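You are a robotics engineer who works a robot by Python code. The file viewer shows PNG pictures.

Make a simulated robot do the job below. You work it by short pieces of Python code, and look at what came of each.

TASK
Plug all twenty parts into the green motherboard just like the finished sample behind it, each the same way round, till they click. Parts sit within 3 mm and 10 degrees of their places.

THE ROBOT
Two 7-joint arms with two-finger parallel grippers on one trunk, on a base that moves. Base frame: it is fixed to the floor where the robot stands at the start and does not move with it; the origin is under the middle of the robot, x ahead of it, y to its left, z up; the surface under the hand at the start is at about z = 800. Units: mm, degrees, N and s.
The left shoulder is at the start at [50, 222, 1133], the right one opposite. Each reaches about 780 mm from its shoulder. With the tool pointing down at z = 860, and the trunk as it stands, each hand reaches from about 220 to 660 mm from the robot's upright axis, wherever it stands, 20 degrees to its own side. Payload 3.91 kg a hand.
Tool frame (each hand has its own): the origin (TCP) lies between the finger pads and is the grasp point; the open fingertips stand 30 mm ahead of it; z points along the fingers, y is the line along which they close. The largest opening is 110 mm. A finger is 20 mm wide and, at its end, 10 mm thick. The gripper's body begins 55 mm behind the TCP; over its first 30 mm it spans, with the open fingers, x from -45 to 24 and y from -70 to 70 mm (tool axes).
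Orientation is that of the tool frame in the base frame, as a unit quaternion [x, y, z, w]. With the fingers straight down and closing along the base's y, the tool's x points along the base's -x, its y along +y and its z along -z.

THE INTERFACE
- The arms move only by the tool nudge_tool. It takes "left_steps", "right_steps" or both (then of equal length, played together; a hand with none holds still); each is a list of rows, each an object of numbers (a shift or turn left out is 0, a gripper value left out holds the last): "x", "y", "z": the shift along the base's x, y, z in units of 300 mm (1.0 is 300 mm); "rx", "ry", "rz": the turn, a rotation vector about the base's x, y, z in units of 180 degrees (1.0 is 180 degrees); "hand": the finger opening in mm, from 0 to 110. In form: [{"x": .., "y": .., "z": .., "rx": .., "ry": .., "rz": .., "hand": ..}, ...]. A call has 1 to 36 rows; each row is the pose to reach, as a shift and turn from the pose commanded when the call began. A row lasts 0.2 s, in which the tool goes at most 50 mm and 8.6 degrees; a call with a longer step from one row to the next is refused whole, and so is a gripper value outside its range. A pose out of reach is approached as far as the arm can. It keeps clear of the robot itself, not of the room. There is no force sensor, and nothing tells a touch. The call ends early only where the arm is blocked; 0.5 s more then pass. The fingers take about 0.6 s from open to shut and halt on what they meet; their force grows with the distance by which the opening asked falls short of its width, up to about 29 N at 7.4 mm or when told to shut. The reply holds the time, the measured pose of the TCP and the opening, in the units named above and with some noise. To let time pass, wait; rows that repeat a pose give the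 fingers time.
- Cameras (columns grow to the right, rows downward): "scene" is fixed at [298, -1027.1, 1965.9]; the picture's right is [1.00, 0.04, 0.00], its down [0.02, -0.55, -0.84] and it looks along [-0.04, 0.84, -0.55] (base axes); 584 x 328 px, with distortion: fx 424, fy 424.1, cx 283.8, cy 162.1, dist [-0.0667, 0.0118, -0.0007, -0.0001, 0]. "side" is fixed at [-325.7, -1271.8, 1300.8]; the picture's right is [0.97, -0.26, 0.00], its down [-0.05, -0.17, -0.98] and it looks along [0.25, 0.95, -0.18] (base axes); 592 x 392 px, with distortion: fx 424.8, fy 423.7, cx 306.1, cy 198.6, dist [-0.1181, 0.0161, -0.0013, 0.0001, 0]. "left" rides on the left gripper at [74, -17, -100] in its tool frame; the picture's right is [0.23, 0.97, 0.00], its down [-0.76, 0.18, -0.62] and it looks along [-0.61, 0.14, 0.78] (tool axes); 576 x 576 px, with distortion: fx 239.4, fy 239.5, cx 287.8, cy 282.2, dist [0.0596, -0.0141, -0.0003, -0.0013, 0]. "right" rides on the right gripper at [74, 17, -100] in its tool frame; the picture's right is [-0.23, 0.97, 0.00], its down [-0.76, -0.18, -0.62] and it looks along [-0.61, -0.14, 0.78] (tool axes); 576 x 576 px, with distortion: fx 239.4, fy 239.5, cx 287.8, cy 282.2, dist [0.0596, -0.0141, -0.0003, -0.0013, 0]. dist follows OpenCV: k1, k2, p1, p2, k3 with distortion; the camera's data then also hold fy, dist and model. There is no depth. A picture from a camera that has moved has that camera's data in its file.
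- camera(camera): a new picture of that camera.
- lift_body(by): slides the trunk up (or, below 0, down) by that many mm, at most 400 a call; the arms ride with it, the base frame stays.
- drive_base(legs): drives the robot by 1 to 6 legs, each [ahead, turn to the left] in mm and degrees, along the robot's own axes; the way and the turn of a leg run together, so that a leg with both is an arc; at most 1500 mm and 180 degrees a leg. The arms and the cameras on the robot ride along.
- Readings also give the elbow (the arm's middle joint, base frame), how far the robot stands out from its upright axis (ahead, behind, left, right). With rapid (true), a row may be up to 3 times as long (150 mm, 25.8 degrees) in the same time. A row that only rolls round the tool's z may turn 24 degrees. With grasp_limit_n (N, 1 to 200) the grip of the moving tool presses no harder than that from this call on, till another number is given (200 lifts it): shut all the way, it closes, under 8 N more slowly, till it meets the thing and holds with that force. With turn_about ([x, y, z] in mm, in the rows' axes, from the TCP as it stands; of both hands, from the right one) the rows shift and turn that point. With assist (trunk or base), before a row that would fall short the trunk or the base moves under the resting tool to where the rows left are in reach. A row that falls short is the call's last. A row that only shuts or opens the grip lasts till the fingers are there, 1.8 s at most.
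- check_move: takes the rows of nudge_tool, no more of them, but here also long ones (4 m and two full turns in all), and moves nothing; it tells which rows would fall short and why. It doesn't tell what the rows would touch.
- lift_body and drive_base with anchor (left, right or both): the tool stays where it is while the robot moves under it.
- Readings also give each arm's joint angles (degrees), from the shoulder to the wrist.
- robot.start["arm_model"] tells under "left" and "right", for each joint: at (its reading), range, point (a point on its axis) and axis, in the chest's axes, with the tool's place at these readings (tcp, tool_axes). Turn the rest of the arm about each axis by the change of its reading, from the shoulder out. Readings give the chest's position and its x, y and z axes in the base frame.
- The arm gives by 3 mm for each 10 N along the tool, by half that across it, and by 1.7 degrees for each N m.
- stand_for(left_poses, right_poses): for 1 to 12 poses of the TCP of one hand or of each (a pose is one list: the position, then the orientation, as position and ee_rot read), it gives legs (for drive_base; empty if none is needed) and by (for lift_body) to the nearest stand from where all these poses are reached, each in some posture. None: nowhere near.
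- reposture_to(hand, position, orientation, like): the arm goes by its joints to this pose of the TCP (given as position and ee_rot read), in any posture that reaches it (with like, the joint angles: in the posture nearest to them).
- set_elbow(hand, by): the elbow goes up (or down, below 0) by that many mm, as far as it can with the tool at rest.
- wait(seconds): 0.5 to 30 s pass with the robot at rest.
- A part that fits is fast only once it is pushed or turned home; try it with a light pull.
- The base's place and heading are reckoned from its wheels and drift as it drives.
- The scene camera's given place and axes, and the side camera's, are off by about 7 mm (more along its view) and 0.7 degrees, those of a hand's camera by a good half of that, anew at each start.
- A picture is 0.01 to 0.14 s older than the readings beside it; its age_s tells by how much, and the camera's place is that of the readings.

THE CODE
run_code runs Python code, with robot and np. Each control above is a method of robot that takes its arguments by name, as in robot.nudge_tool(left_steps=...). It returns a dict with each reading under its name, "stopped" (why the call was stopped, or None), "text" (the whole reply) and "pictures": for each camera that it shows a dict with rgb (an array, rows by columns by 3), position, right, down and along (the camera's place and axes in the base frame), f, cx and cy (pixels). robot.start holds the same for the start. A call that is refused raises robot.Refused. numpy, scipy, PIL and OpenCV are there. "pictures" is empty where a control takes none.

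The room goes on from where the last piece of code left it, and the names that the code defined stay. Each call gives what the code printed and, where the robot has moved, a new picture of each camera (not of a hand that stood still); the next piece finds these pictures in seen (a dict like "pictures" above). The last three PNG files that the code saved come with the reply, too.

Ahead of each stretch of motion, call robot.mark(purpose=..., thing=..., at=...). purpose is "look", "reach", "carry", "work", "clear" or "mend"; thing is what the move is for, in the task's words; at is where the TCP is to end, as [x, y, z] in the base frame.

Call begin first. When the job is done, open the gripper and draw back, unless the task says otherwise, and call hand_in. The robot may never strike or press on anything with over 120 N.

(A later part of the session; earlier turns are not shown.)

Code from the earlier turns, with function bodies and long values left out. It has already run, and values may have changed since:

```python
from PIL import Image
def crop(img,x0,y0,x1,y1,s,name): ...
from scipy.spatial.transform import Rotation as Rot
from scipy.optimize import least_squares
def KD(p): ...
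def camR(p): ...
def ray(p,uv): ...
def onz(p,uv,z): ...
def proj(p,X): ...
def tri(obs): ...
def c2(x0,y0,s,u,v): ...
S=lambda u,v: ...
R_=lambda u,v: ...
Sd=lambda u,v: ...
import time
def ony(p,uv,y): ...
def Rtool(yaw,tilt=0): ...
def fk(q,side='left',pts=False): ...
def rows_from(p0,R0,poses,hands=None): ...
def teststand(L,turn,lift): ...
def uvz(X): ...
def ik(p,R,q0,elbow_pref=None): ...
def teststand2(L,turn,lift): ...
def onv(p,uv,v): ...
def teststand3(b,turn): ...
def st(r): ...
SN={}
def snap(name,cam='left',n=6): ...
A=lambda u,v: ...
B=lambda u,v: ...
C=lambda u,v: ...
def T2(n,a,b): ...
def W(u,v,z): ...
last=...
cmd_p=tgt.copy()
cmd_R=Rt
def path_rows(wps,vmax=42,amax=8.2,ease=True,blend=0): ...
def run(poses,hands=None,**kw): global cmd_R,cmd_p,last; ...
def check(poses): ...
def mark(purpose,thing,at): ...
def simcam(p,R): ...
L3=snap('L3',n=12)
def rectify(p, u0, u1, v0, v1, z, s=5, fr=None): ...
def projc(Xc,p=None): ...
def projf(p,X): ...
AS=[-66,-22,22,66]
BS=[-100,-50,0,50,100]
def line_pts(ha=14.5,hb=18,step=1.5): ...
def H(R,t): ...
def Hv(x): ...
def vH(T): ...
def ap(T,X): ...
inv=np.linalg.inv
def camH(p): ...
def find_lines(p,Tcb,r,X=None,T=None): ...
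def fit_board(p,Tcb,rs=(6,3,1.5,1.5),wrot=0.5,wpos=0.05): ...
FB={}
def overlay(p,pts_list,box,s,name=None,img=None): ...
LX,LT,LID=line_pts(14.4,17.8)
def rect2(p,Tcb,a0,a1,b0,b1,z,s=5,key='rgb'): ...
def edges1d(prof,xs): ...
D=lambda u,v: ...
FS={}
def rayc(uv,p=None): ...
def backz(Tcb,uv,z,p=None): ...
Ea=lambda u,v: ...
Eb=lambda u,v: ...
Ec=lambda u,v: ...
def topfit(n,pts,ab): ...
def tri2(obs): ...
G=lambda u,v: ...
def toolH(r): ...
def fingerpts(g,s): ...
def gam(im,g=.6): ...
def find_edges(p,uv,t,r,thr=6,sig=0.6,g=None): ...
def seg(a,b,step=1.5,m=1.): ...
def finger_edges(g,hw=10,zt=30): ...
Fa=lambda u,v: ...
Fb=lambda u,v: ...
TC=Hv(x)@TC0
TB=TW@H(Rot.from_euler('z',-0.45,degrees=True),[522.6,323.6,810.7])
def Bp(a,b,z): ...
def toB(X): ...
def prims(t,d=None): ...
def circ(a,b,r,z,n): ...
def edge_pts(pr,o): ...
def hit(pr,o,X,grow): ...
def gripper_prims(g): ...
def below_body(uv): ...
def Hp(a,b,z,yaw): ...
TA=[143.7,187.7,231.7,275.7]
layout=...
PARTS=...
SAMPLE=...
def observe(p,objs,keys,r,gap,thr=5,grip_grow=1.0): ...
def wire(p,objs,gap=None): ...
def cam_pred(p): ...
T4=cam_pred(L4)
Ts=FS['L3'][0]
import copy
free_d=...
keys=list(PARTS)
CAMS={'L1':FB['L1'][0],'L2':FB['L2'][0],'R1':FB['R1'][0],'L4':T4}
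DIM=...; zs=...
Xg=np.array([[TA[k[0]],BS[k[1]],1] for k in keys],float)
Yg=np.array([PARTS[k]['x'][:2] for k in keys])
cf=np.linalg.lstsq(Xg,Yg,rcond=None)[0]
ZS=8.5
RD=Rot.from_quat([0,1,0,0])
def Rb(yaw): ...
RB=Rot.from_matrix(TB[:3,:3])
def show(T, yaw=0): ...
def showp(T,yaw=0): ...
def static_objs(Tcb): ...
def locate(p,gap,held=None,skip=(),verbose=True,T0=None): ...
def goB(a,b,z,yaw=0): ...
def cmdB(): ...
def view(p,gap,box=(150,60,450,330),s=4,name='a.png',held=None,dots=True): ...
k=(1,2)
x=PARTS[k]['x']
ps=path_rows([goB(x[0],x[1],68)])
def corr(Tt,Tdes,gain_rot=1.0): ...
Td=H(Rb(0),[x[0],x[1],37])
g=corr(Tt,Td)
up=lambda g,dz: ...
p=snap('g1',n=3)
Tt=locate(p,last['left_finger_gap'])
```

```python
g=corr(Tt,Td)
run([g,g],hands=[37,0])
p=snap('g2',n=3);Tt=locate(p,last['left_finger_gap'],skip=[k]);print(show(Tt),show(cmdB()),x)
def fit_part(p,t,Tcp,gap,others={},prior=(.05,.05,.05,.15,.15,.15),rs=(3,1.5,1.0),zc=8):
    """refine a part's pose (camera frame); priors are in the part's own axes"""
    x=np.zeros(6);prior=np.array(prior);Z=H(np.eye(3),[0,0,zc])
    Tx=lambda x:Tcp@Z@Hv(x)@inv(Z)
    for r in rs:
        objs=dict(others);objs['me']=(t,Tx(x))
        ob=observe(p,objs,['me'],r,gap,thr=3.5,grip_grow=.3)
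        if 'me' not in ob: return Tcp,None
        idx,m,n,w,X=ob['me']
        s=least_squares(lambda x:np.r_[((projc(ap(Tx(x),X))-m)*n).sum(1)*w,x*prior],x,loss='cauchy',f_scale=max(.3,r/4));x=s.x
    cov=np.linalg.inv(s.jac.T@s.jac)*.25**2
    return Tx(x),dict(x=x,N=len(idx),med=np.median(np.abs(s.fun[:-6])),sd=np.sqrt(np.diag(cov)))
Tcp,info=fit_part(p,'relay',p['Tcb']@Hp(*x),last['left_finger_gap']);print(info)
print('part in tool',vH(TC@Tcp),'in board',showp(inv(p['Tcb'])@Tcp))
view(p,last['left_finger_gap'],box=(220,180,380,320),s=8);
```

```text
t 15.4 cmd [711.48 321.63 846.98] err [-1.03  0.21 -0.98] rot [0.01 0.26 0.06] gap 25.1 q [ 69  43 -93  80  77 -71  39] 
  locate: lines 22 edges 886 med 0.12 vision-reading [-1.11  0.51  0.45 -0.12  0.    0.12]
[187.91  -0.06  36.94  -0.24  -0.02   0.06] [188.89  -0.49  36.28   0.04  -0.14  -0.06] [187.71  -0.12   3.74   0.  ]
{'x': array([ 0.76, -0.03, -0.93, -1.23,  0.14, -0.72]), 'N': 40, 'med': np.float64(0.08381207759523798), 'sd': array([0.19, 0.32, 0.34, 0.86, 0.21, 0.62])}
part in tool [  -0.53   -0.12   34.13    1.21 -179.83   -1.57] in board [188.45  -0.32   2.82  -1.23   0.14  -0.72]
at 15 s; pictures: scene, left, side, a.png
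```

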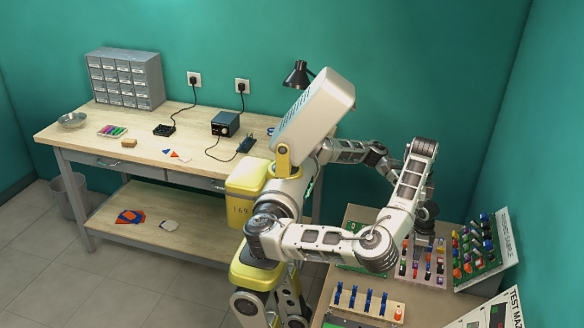

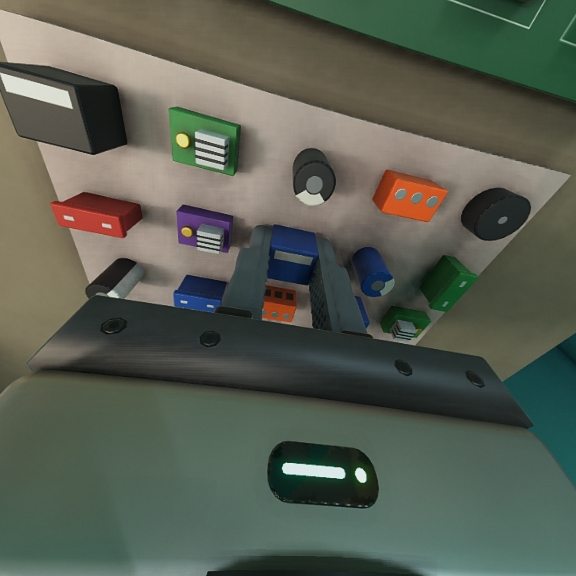

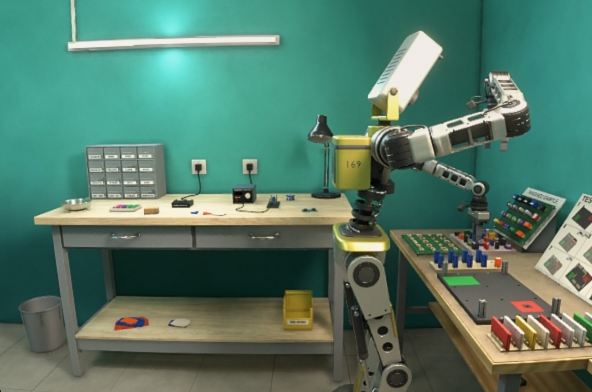

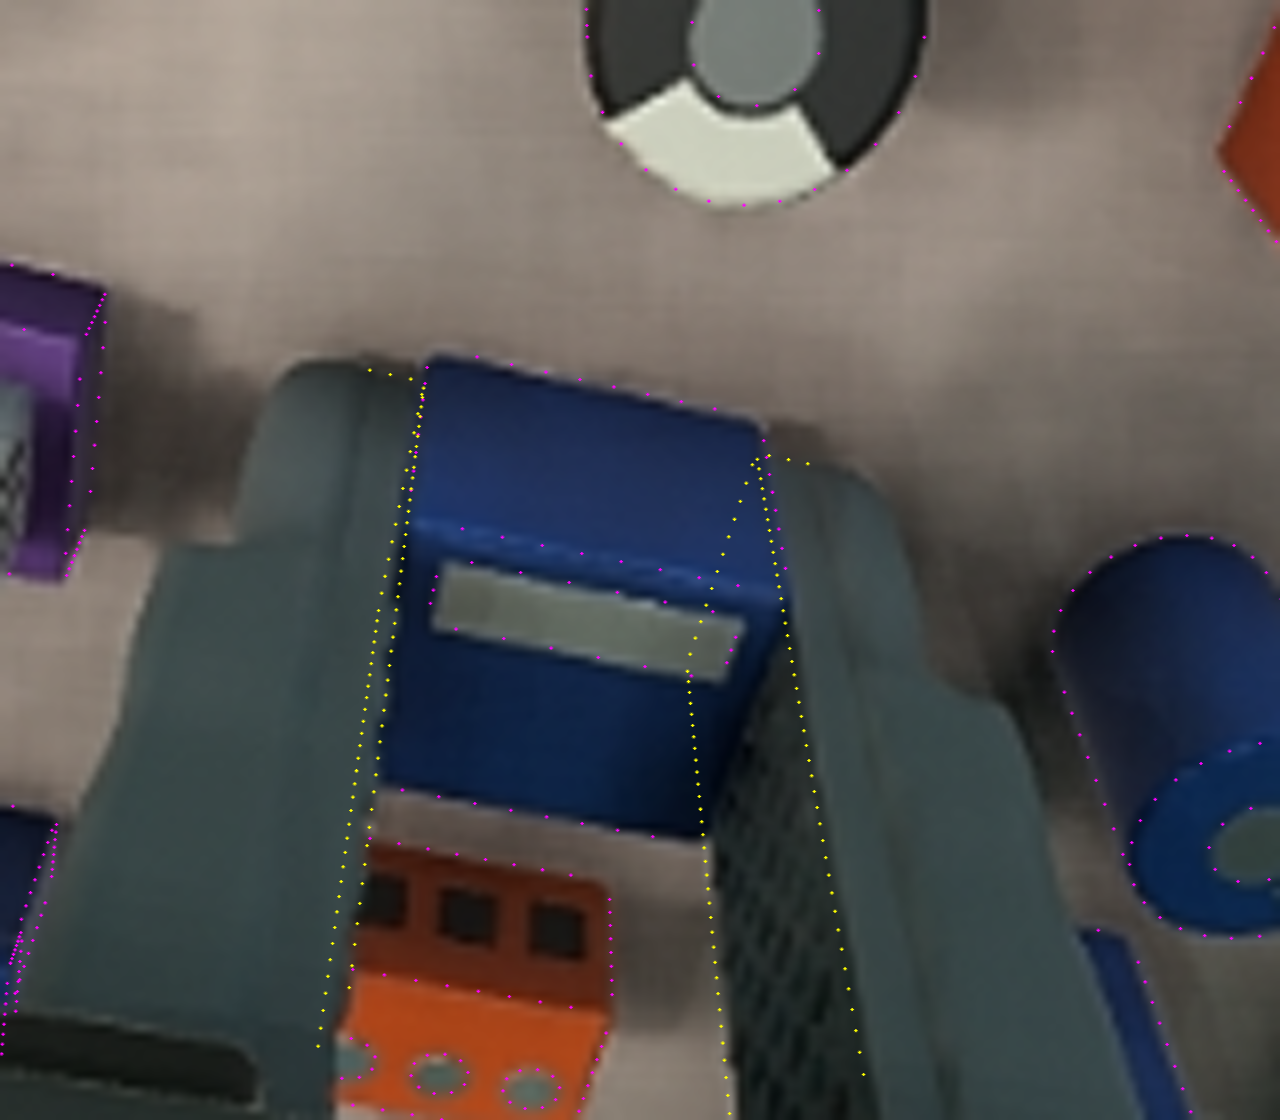

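```python
cur_yaw=0.
def ease_w(cost):
    for n in range(1,60):
        w=np.ones(n)
        if n>=2: w[0]=.55;w[-1]=.45
        if n>=5: w[-1]=.3;w[-2]=.75
        if w.max()/w.sum()*cost<=1: return np.cumsum(w)/w.sum()
def transfer(p1,yaw1,zc,lift=(.25,.7,.95),drop=(.1,.55,.9,1.),Rfix=None):
    """board-frame path: up to zc, across while turning, down to p1"""
    C=cmdB();p0=C[:3,3];p1=np.array(p1,float)
    e0=(Rot.from_matrix(C[:3,:3])*Rb(cur_yaw).inv()).as_rotvec();e1=np.zeros(3) if Rfix is None else Rfix
    s=ease_w(max(np.linalg.norm(p1[:2]-p0[:2])/44,abs(yaw1-cur_yaw)/8.3));n=len(s)
    up_=zc-p0[2];dn_=zc-p1[2]
    if up_<12: lift=(1.,)
    if dn_<6: drop=(1.,)
    elif dn_<22: drop=(.2,.75,1.)
    N=len(lift)-1+n+len(drop)-1;out=[]
    for i in range(N):
        j=i-(len(lift)-1);h=0 if j<0 else s[min(j,n-1)]
        fl=lift[i] if i<len(lift) else 1.;jd=i-(N-len(drop));fd=0 if jd<0 else drop[jd]
        z=p0[2]+up_*fl-dn_*fd;xy=p0[:2]+(p1[:2]-p0[:2])*h
        out.append((Bp(xy[0],xy[1],z),RB*Rot.from_rotvec(e0+(e1-e0)*h)*Rb(cur_yaw+(yaw1-cur_yaw)*h)))
    return out
PARTS[k]['Ttp']=inv(Tt)@Hp(*x);PARTS[k]['where']='hand';PARTS[k]['gp']=p
PARTS[k]['dest']=(3,1)
def tool_for(k,zb):
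    i,j=PARTS[k]['dest'];return Hp(AS[i],BS[j],zb,0)@inv(PARTS[k]['Ttp'])
Td=tool_for(k,22);print(show(Td))
ps=transfer(Td[:3,3],0,85);print(np.array([toB(q[0]) for q in ps]))
mark('carry','blue relay',ap(TB,tool_for(k,ZS)[:3,3]))
run(ps)
p=snap('c1',n=3);gap=last['left_finger_gap'];Tt=locate(p,gap,held=k);print(show(Tt),show(cmdB()))
PRI=(.05,3,.05,1.5,.15,1.5)
for q in (PARTS[k]['gp'],p):
    Tcp,info=fit_part(q,'relay',inv(TC)@PARTS[k]['Ttp'],gap,prior=PRI);print(info)
view(p,gap,box=(220,180,380,320),s=8,held=k);
```

```text
[ 66.2  -49.94  55.2   -0.24  -0.02   0.06]
[[188.89  -0.49  48.46]
 [188.89  -0.49  70.38]
 [170.15  -8.05  82.56]
 [136.07 -21.78  85.  ]
 [101.99 -35.52  85.  ]
 [ 76.43 -45.82  85.  ]
 [ 66.2  -49.94  82.02]
 [ 66.2  -49.94  68.61]
 [ 66.2  -49.94  58.18]
 [ 66.2  -49.94  55.2 ]]
t 17.7 cmd [588.41 273.14 865.9 ] err [ 0.19  0.65 -0.4 ] rot [0.01 0.11 0.  ] gap 25.1 q [ 67  52 -96 113  67 -74  64] 
  locate: lines 856 edges 62 med 0.07 vision-reading [-0.81  1.68 -0.8  -0.16  0.06  0.01]
[ 65.77 -49.48  56.3   -0.21  -0.02   0.03] [ 66.2  -49.94  55.2    0.     0.    -0.  ]
{'x': array([ 0.76,  0.39, -0.94, -0.06,  0.16, -0.02]), 'N': 39, 'med': np.float64(0.07720243274466403), 'sd': array([0.18, 0.09, 0.32, 0.18, 0.21, 0.15])}
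{'x': array([ 0.68,  0.42, -0.93,  0.01,  0.43, -0.01]), 'N': 47, 'med': np.float64(0.06993149700445142), 'sd': array([0.17, 0.08, 0.3 , 0.15, 0.21, 0.15])}
at 18 s; pictures: scene, left, side, a.png
```

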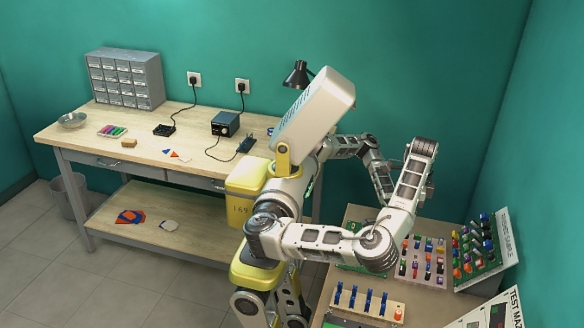

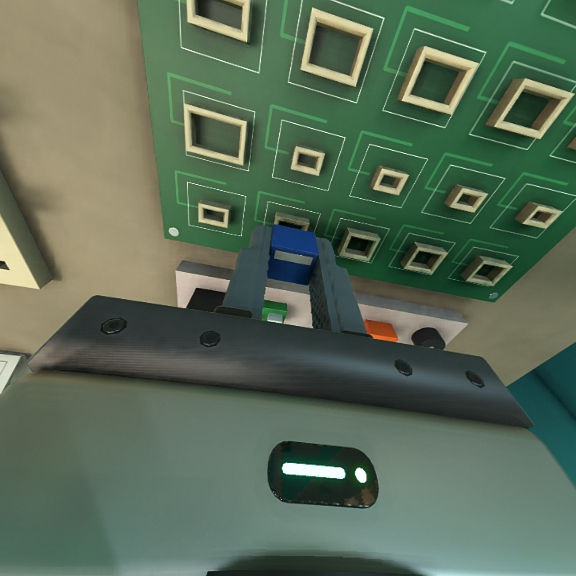

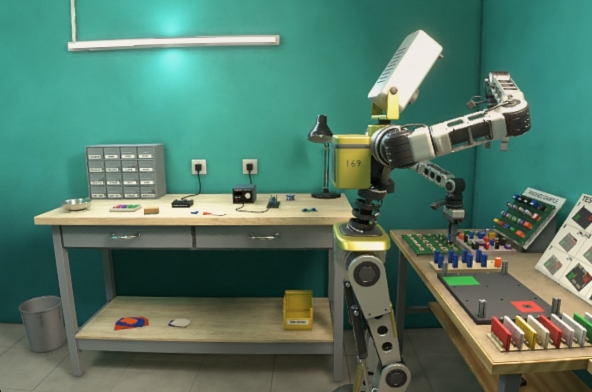

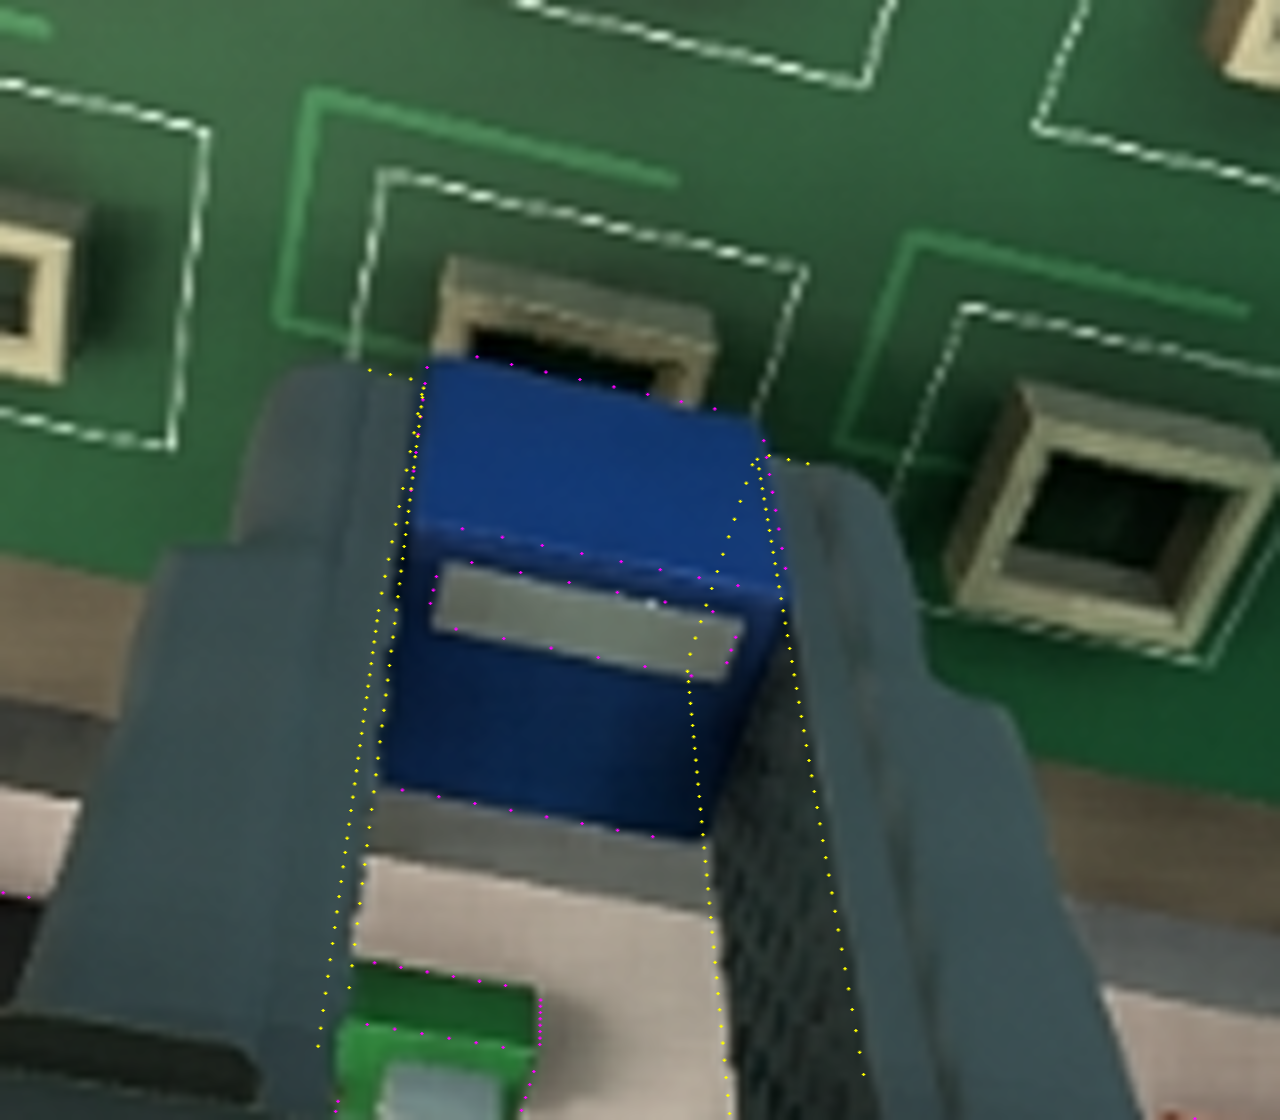

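```python
def part_now(k,Tt): return showp(Tt@PARTS[k]['Ttp'])-np.r_[AS[PARTS[k]['dest'][0]],BS[PARTS[k]['dest'][1]],0,0,0,0]
g=corr(Tt,tool_for(k,ZS))
mark('work','blue relay',g[0])
run([up(g,10),up(g,6),up(g,2.5),g])
p=snap('i1',n=3);gap=last['left_finger_gap'];Tt=locate(p,gap,held=k);print(show(Tt),show(cmdB()),'part',part_now(k,Tt))
Tcp,info=fit_part(p,'relay',inv(TC)@PARTS[k]['Ttp'],gap,prior=PRI);print(info)
view(p,gap,box=(220,180,380,320),s=8,held=k,dots=False);
```

```text
t 18.8 cmd [588.83 272.69 851.31] err [-0.54 -0.93  4.19] rot [-0.06  0.23 -0.02] gap 25.1 q [ 66  52 -96 112  66 -73  64] 
  locate: lines 796 edges 43 med 0.07 vision-reading [-0.12 -0.45 -0.45 -0.04  0.08  0.06]
[ 65.87 -50.07  45.66  -0.32   0.09   0.  ] [ 66.63 -50.39  40.61  -0.03   0.01   0.03] part [-0.4  -0.18 12.45 -0.08  0.11 -0.06]
{'x': array([ 0.67,  0.36, -1.01, -0.1 ,  0.62, -0.04]), 'N': 48, 'med': np.float64(0.09899919390619136), 'sd': array([0.18, 0.09, 0.3 , 0.19, 0.23, 0.16])}
at 19 s; pictures: scene, left, side, a.png
```

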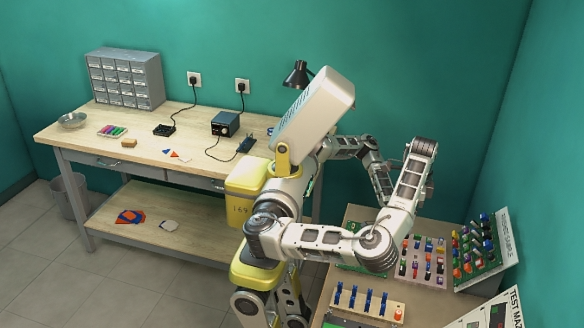

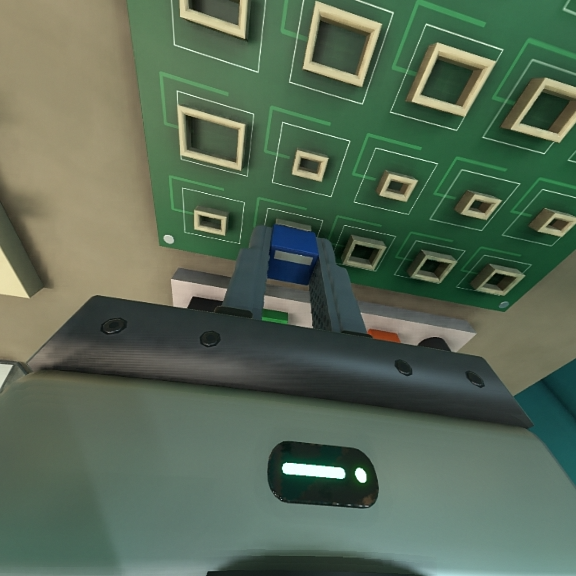

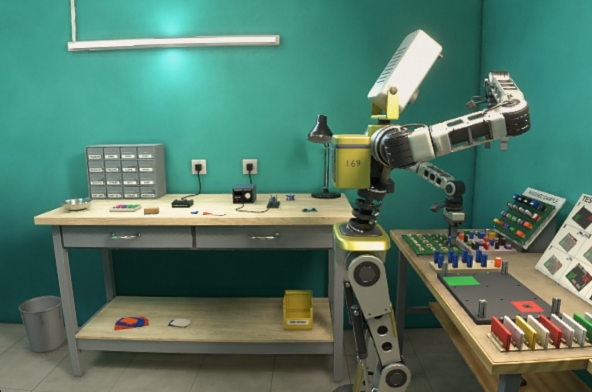

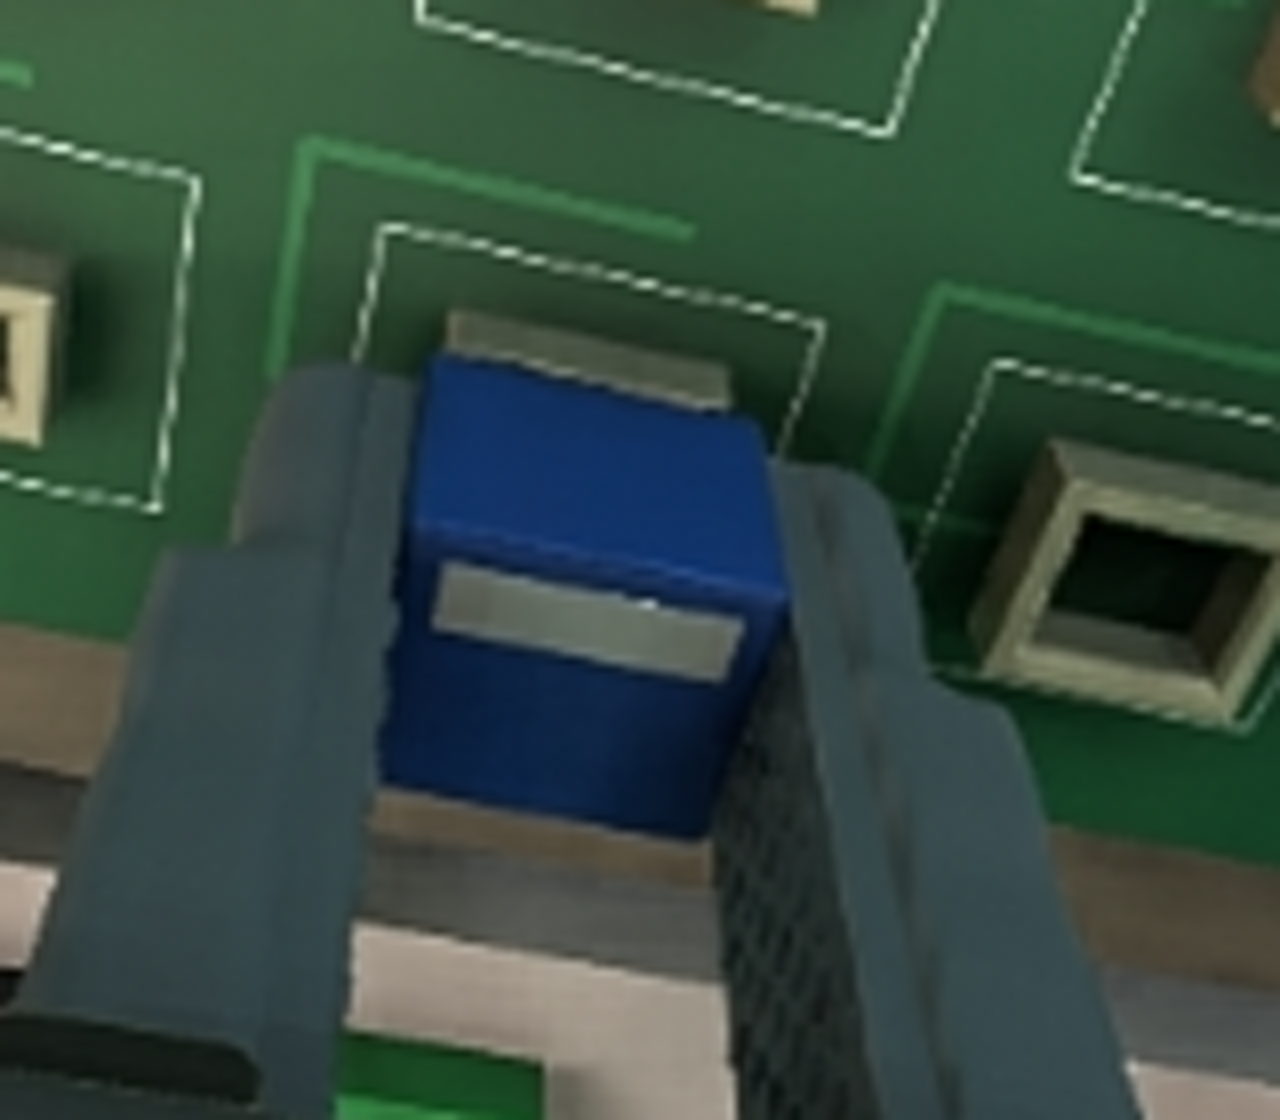

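```python
run([up(g,-2),up(g,-4)])
p=snap('i2',n=3);gap=last['left_finger_gap'];Tt=locate(p,gap,held=k);print(show(Tt),show(cmdB()),'part',part_now(k,Tt))
Tcp,info=fit_part(p,'relay',inv(TC)@PARTS[k]['Ttp'],gap,prior=PRI);print(info)
view(p,gap,box=(220,180,380,320),s=8,held=k,dots=False);
```

```text
t 19.4 cmd [588.83 272.69 847.31] err [-0.46 -2.05  3.99] rot [ 0.05  0.21 -0.02] gap 25.1 q [ 65  51 -96 111  66 -72  64] 
  locate: lines 783 edges 30 med 0.06 vision-reading [-0.85 -0.33  0.24 -0.09 -0.06 -0.  ]
[ 65.9  -50.19  42.06  -0.2    0.13   0.02] [ 66.63 -50.39  36.61  -0.03   0.01   0.03] part [-0.39 -0.23  8.85  0.04  0.15 -0.04]
{'x': array([ 0.88,  0.45, -1.16, -0.01,  0.25, -0.01]), 'N': 47, 'med': np.float64(0.06508813108332358), 'sd': array([0.17, 0.08, 0.31, 0.15, 0.21, 0.15])}
at 19 s; pictures: scene, left, side, a.png
```

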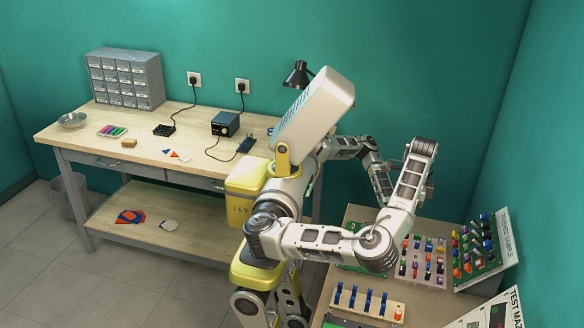

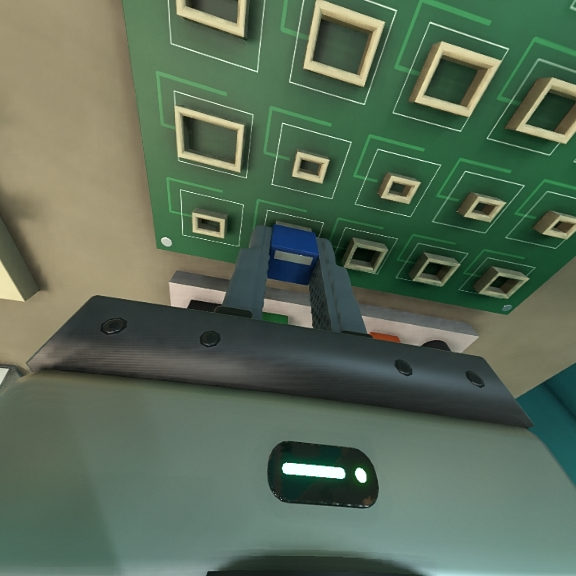

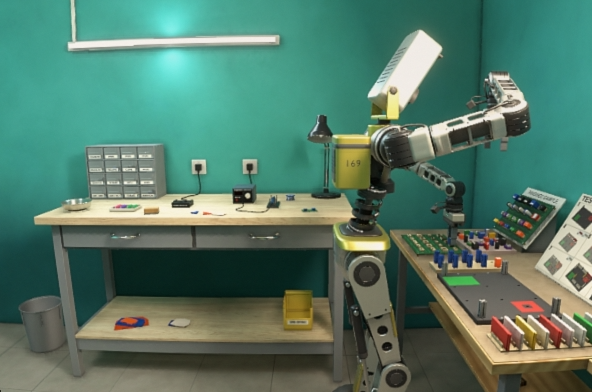

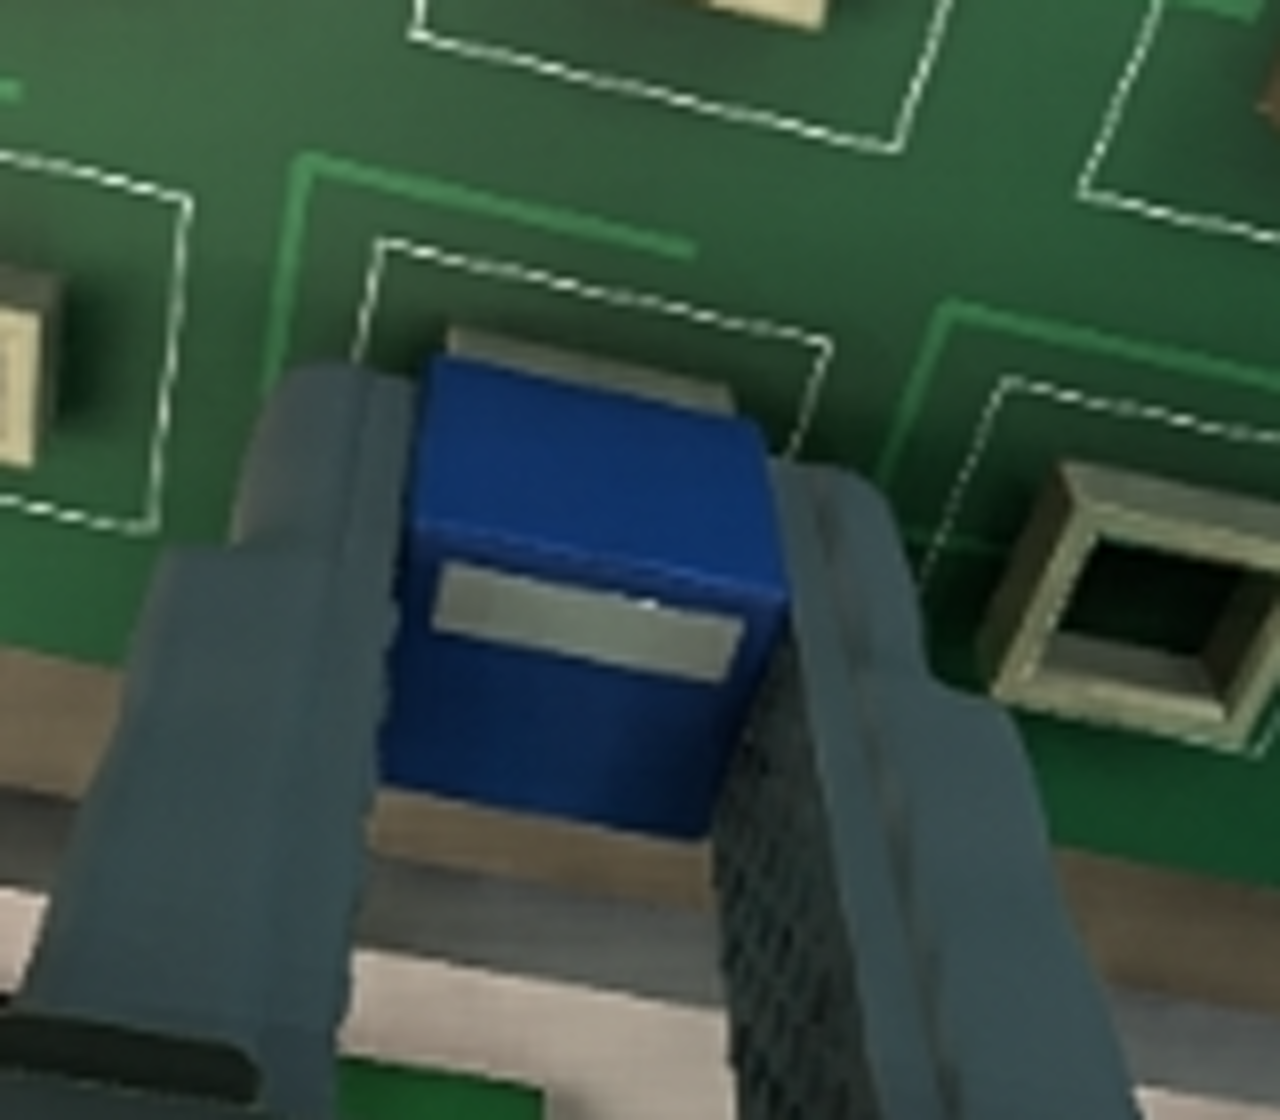

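```python
run([up(g,-6.5)])
p=snap('i3',n=3);gap=last['left_finger_gap'];Tt=locate(p,gap,held=k);print(show(Tt),show(cmdB()),'part',part_now(k,Tt))
Tcp,info=fit_part(p,'relay',inv(TC)@PARTS[k]['Ttp'],gap,prior=PRI);print(info)
```

```text
t 19.9 cmd [588.83 272.69 844.81] err [-0.53 -2.17  6.29] rot [ 0.15  0.09 -0.02] gap 25.1 q [ 65  51 -96 111  65 -72  64] 
  locate: lines 774 edges 30 med 0.07 vision-reading [-0.86  0.58  1.04 -0.13  0.03  0.02]
[ 65.84 -50.27  41.85  -0.08   0.03   0.01] [ 66.63 -50.39  34.11  -0.03   0.01   0.03] part [-0.39 -0.24  8.65  0.15  0.05 -0.04]
{'x': array([ 0.88,  0.44, -1.16, -0.02,  0.27, -0.01]), 'N': 47, 'med': np.float64(0.06113642466471515), 'sd': array([0.18, 0.08, 0.31, 0.16, 0.21, 0.15])}
at 20 s; pictures: scene, side
```

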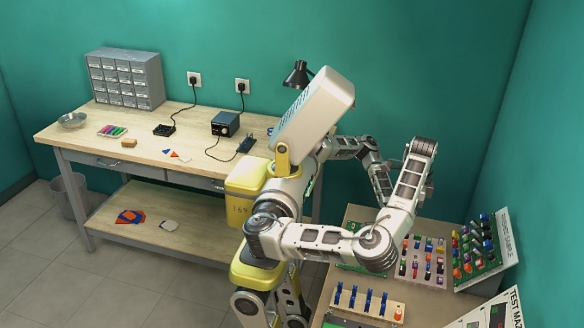

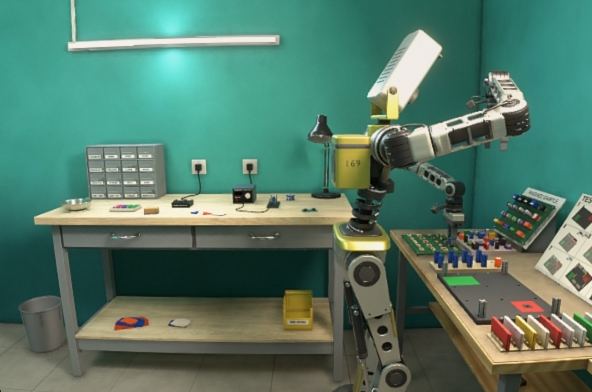

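```python
run([up(g,-1),up(g,2.0)])
p=snap('i4',n=3);gap=last['left_finger_gap'];Tt=locate(p,gap,held=k);print(show(Tt),show(cmdB()),'part',part_now(k,Tt))
Tcp,info=fit_part(p,'relay',inv(TC)@PARTS[k]['Ttp'],gap,prior=PRI);print(info)
```

```text
t 20.4 cmd [588.83 272.69 853.31] err [-0.48 -1.95 -2.21] rot [-0.06  0.23 -0.02] gap 25.1 q [ 65  51 -96 112  65 -72  64] 
  locate: lines 773 edges 30 med 0.07 vision-reading [-0.99  0.25 -0.26 -0.16  0.04  0.07]
[ 65.87 -50.09  41.91  -0.3    0.11  -0.05] [ 66.63 -50.39  42.61  -0.03   0.01   0.03] part [-0.4  -0.19  8.71 -0.06  0.13 -0.1 ]
{'x': array([ 0.87,  0.43, -1.14, -0.01,  0.25, -0.02]), 'N': 43, 'med': np.float64(0.07401882485203319), 'sd': array([0.18, 0.09, 0.31, 0.16, 0.21, 0.15])}
at 20 s; pictures: scene, side
```

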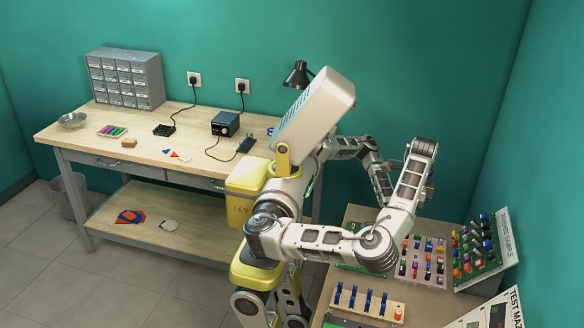

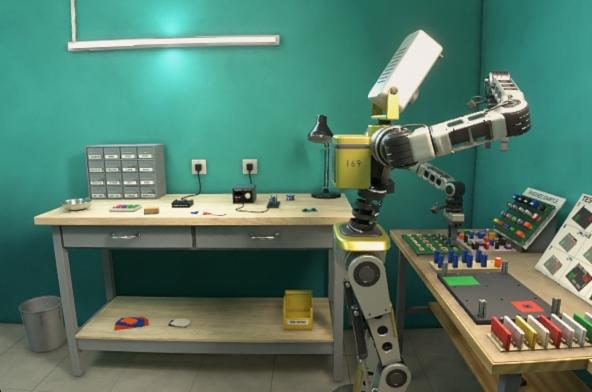

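```python
PARTS[k]['x']=np.array([AS[3],BS[1],ZS,0.]);PARTS[k]['where']='board'
DEST={(0,0):(3,2),(0,1):(1,2),(0,2):(2,4),(0,3):(1,0),(0,4):(3,0),(1,0):(0,3),(1,1):(1,4),(1,2):(3,1),(1,3):(2,1),(1,4):(0,1),
(2,0):(2,2),(2,1):(0,2),(2,2):(0,0),(2,3):(3,4),(2,4):(1,3),(3,0):(1,1),(3,1):(3,3),(3,2):(2,0),(3,3):(0,4),(3,4):(2,3)}
SCOL=[['orange','green','blue','red','yellow'],['orange','purple','green','green','purple'],['red','blue','black','blue','black'],['black','blue','black','black','blue']]
NAME=dict(relay='relay',fuse='fuse',term='terminal block',mod='module',cap='capacitor',buzz='buzzer',sw='switch')
for kk,d in DEST.items():
    PARTS[kk]['dest']=d;assert SAMPLE[d[0]][d[1]]==PARTS[kk]['t'] and SCOL[d[0]][d[1]]==PARTS[kk]['c'];PARTS[kk]['name']=PARTS[kk]['c']+' '+NAME[PARTS[kk]['t']]
assert len(set(DEST.values()))==20
Tbs=inv(FB['L1'][0])@FS['L1'][0];print(vH(Tbs),vH(inv(cam_pred(L3))@FS['L3'][0]))
for i,(h,ha) in enumerate([(30,6),(28,10),(36,9),(34,11)]):
    print(i,ap(Tbs,[[AS[i]-ha,0,h],[AS[i]+ha,0,h]]).round(0).tolist())
for (a,b,yw) in [(275.7,100,0),(275.7,-100,0),(-66,-100,0),(-66,-50,-90),(-66,0,0),(-66,50,0),(-66,100,-90),(-22,-100,-179),(-22,-50,-179),(66,50,-179)]:
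    seq=[goB(a,b,85,yw/2),goB(a,b,85,yw),goB(a,b,33,yw)]
    print(a,b,yw,check([goB(100,0,85)]+seq))
```

```text
[376.45  -0.01 101.53  -0.12 -51.82  -0.12] [377.6    0.05 104.18   0.11 -52.08   0.02]
0 [[308.0, 0.0, 63.0], [316.0, 0.0, 73.0]]
1 [[335.0, 0.0, 94.0], [347.0, 0.0, 109.0]]
2 [[356.0, 0.0, 134.0], [367.0, 0.0, 148.0]]
3 [[384.0, 0.0, 166.0], [397.0, 0.0, 183.0]]
275.7 100 0 every row is in reach
275.7 -100 0 every row is in reach
-66 -100 0 every row is in reach
-66 -50 -90 every row is in reach
-66 0 0 every row is in reach
-66 50 0 every row is in reach
-66 100 -90 every row is in reach
-22 -100 -179 every row is in reach
-22 -50 -179 every row is in reach
66 50 -179 every row is in reach
at 20 s; pictures: scene, side
```

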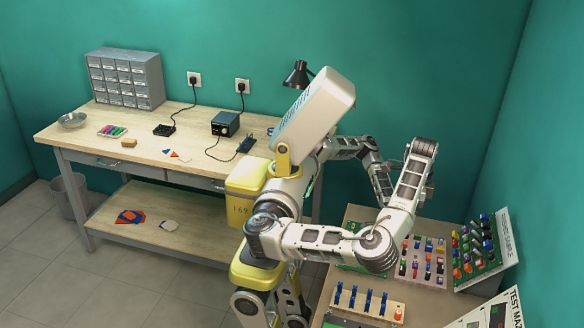

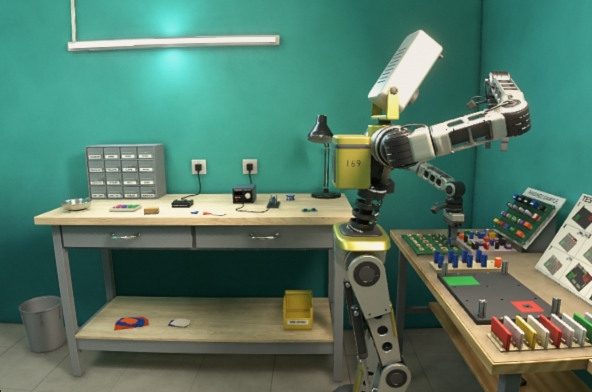

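```python
def width(k):
    v=PARTS[k];d=DIM[v['t']]
    if 'r' in d: return 2*d['r']
    return 2*(d['ha'] if layout[k[0]][k[1]][2]==90 else d['hb'])
GZ=dict(relay=37,fuse=37,term=36.5,mod=35.5,cap=37,buzz=36,sw=35.5)
OFF={'tray':np.array([-1.0,.4,.7]),'board':np.array([-.6,.3,1.1])}
cnt=[0]
def look(held=None,skip=(),n=3):
    cnt[0]+=1;p=snap(f's{cnt[0]}',n=n);gap=last['left_finger_gap'];p['gap']=gap
    Tt=locate(p,gap,held=held,skip=skip);return p,Tt
def release_and_reach(kprev,k,hover=12):
    global cur_yaw
    x=PARTS[k]['x'];C=cmdB();wo=width(kprev)+10;wn=width(k)+12
    tgt=np.array([x[0],x[1],GZ[PARTS[k]['t']]+hover])-OFF['tray']
    ps=transfer(tgt,0,77,lift=(.3,.75,.97))
    hands=[wo]*3+[wn]*(len(ps)-3)
    if abs(wn-wo)<3.2: hands=[max(wo,wn)]*len(ps);wo=max(wo,wn)
    c=check(ps)
    if 'every row' not in c: print(c);raise RuntimeError
    mark('clear',PARTS[kprev]['name'],ps[1][0])
    run([(cmd_p,cmd_R)],hands=[wo])
    assert last['left_finger_gap']>wo-2
    mark('reach',PARTS[k]['name'],Bp(x[0],x[1],GZ[PARTS[k]['t']]))
    run(ps,hands=hands);cur_yaw=0.
    p,Tt=look();print('tool',show(Tt),'want',x[:2],'offset',Tt[:3,3]-cmdB()[:3,3])
    return p,Tt
k=(3,2)
p,Tt=release_and_reach((1,2),k)
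view(p,p['gap'],box=(150,60,450,330),s=4);
```

```text
t 21.0 cmd [588.83 272.69 853.31] err [1.8  1.63 0.89] rot [-0.17  0.24 -0.14] gap 35.2 q [ 65  52 -96 111  66 -72  63] 
t 23.8 cmd [799.1  320.87 857.5 ] err [0.49 0.57 0.7 ] rot [-0.21  0.14 -0.22] gap 40.8 q [ 71  26 -89  47  83 -73  21] 
  locate: lines 0 edges 942 med 0.18 vision-reading [-0.38  0.57 -0.46 -0.12  0.04  0.15]
tool [276.13  -0.13  48.09  -0.42   0.09  -0.02] want [275.51  -0.16] offset [-0.38  0.43  1.29]
at 24 s; pictures: scene, left, side, a.png
```

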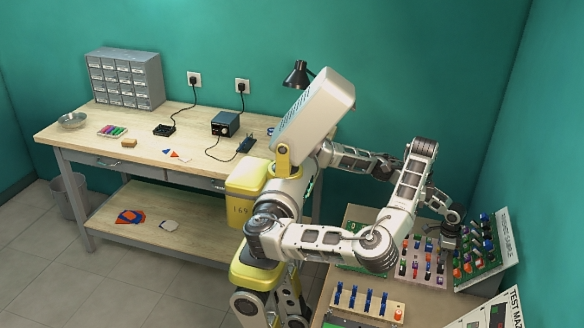

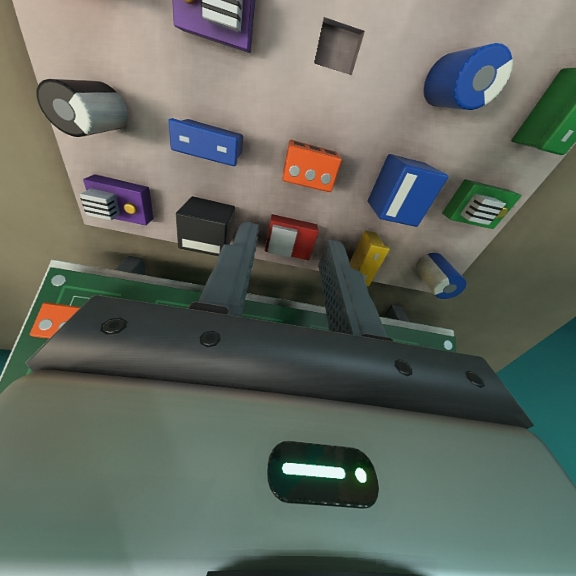

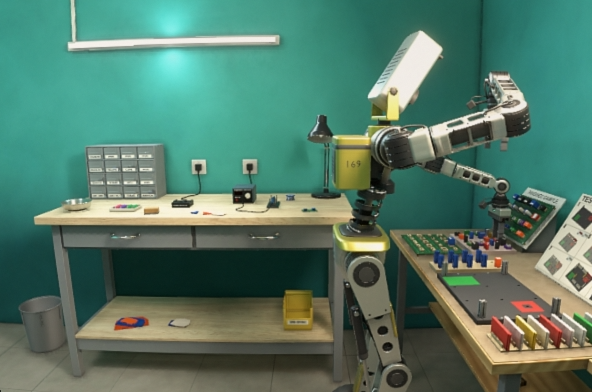

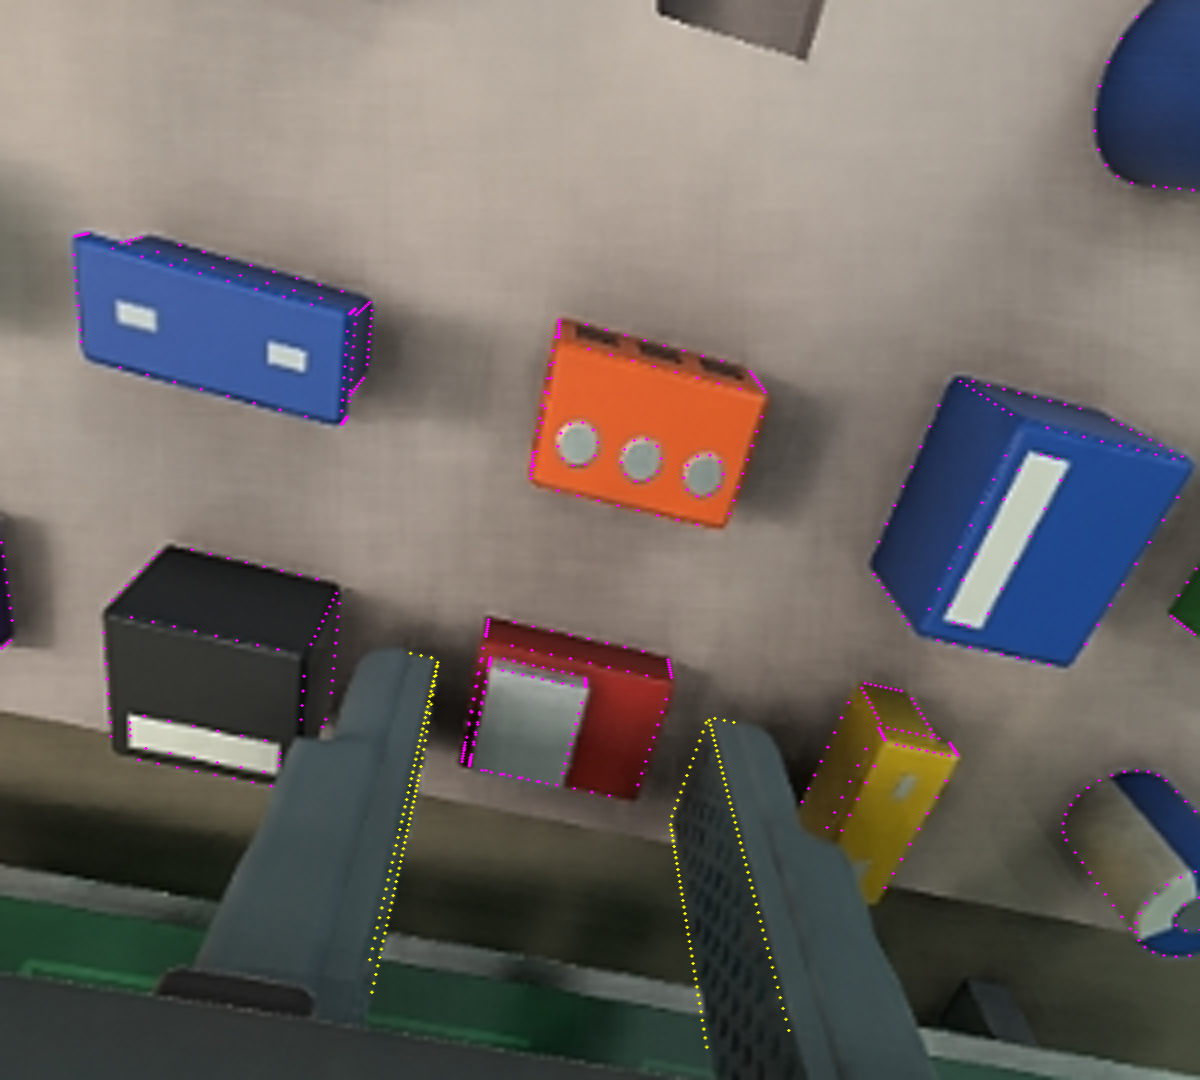

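```python
def grip(k,Tt):
    v=PARTS[k];x=v['x']
    g=corr(Tt,H(Rb(0),[x[0],x[1],GZ[v['t']]]))
    run([up(g,6),up(g,1.5),g,g],hands=[None,None,None,0])
    p,Tt=look(skip=[k]);gap=p['gap']
    print('tool',show(Tt),'want',x[:2],'gap',gap,'width',round(width(k),1))
    Ttp=inv(Tt)@Hp(*x);print('  part in tool (tray)',Ttp[:3,3])
    # pads centre and square the part
    e=(Rot.from_matrix(Tt[:3,:3])*RD.inv()).as_rotvec()
    Ttp=H(RD.inv()*Rot.from_rotvec([0,-e[1],0])*Rot.from_euler('z',x[3],degrees=True),[Ttp[0,3],0,Ttp[2,3]])
    v['Ttp']=Ttp;v['gp']=p;v['where']='hand';v['x0']=x.copy();v['ref']=held_fit(k,p)
    assert abs(gap-width(k))<3.6
    return p,Tt
def held_fit(k,p):
    v=PARTS[k];rot90=layout[k[0]][k[1]][2]==90
    pri=(3,.08,.08,.2,1.5,1.5) if rot90 else (.08,3,.08,1.5,.2,1.5)
    Tcp,info=fit_part(p,v['t'],inv(TC)@v['Ttp'],p['gap'],prior=pri)
    if info is None: print('  held fit failed');return None
    print('  held fit',info['x'],'N',info['N'],'med',round(info['med'],2),'sd',info['sd']);return info['x']
def carry(k,zb=21):
    global cur_yaw
    v=PARTS[k];yaw=-layout[k[0]][k[1]][2];Td=tool_for(k,zb)
    ps=transfer(Td[:3,3]-OFF['board'],yaw,84)
    c=check(ps)
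    if 'every row' not in c: print(c);raise RuntimeError
    mark('carry',v['name'],ap(TB,tool_for(k,ZS)[:3,3]))
    run(ps);cur_yaw=float(yaw)
    p,Tt=look(held=k);print('tool',show(Tt,yaw),'offset',Tt[:3,3]-cmdB()[:3,3],'part',part_now(k,Tt))
    h=held_fit(k,p)
    if h is not None and v['ref'] is not None: print('  shift in hand',h-v['ref'])
    return p,Tt
def pair(k,p,name='a.png'):
    v=PARTS[k];box=(225,185,375,315)
    a=view(v['gp'],v['gp']['gap'],box,5,None,dots=False);b=view(p,p['gap'],box,5,None,held=k)
    Image.fromarray(gam(np.hstack([a,b]),.75)).save(name)
im=rect2(p,p['Tcb'],187.7-16,187.7+16,-20,20,3.2,10,'im')[...,0]
print(edges1d(im[:,180:220].mean(1),np.arange(-16,16,.1)),edges1d(im[150:170].mean(0),np.arange(-20,20,.1)))
p,Tt=grip(k,Tt)
p,Tt=carry(k);pair(k,p)
```

```text
[(-13.1, 1), (-6.8, -1), (-5.4, 1), (6.8, 1)] [(-8.9, -1), (7.2, -1), (8.6, 1)]
t 25.2 cmd [798.48 320.84 844.91] err [ 0.43  0.01 -0.11] rot [ 0.05 -0.09 -0.02] gap 28.9 q [ 70  25 -89  46  82 -72  21] 
  locate: lines 0 edges 810 med 0.18 vision-reading [-0.49  0.96 -0.45 -0.21 -0.02  0.05]
tool [275.34   0.22  35.58   0.22  -0.26   0.  ] want [275.51  -0.16] gap 28.9 width 28.9
  part in tool (tray) [-0.03 -0.5  31.84]
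  held fit [-0.74  0.3   2.16 -3.1  -0.55 -0.18] N 100 med 0.17 sd [0.16 0.05 0.27 0.55 0.51 0.28]
t 28.1 cmd [544.24 223.13 862.44] err [-0.25  1.12 -0.24] rot [-0.21  0.14 -0.11] gap 28.9 q [ 65  47 -98 120  61 -76  78] 
  locate: lines 925 edges 0 med 0.07 vision-reading [-0.55  0.6   0.17 -0.09  0.06  0.14]
tool [ 22.41 -97.79  52.42  -0.39   0.03   0.01] offset [-0.01  2.51  0.67] part [ 0.43  2.   20.57 -0.39  0.29  0.01]
  held fit [-0.88  0.46  2.5  -1.61  0.76  0.02] N 97 med 0.13 sd [0.16 0.05 0.28 0.56 0.46 0.14]
  shift in hand [-0.15  0.16  0.34  1.49  1.31  0.2 ]
at 28 s; pictures: scene, left, side, a.png
```

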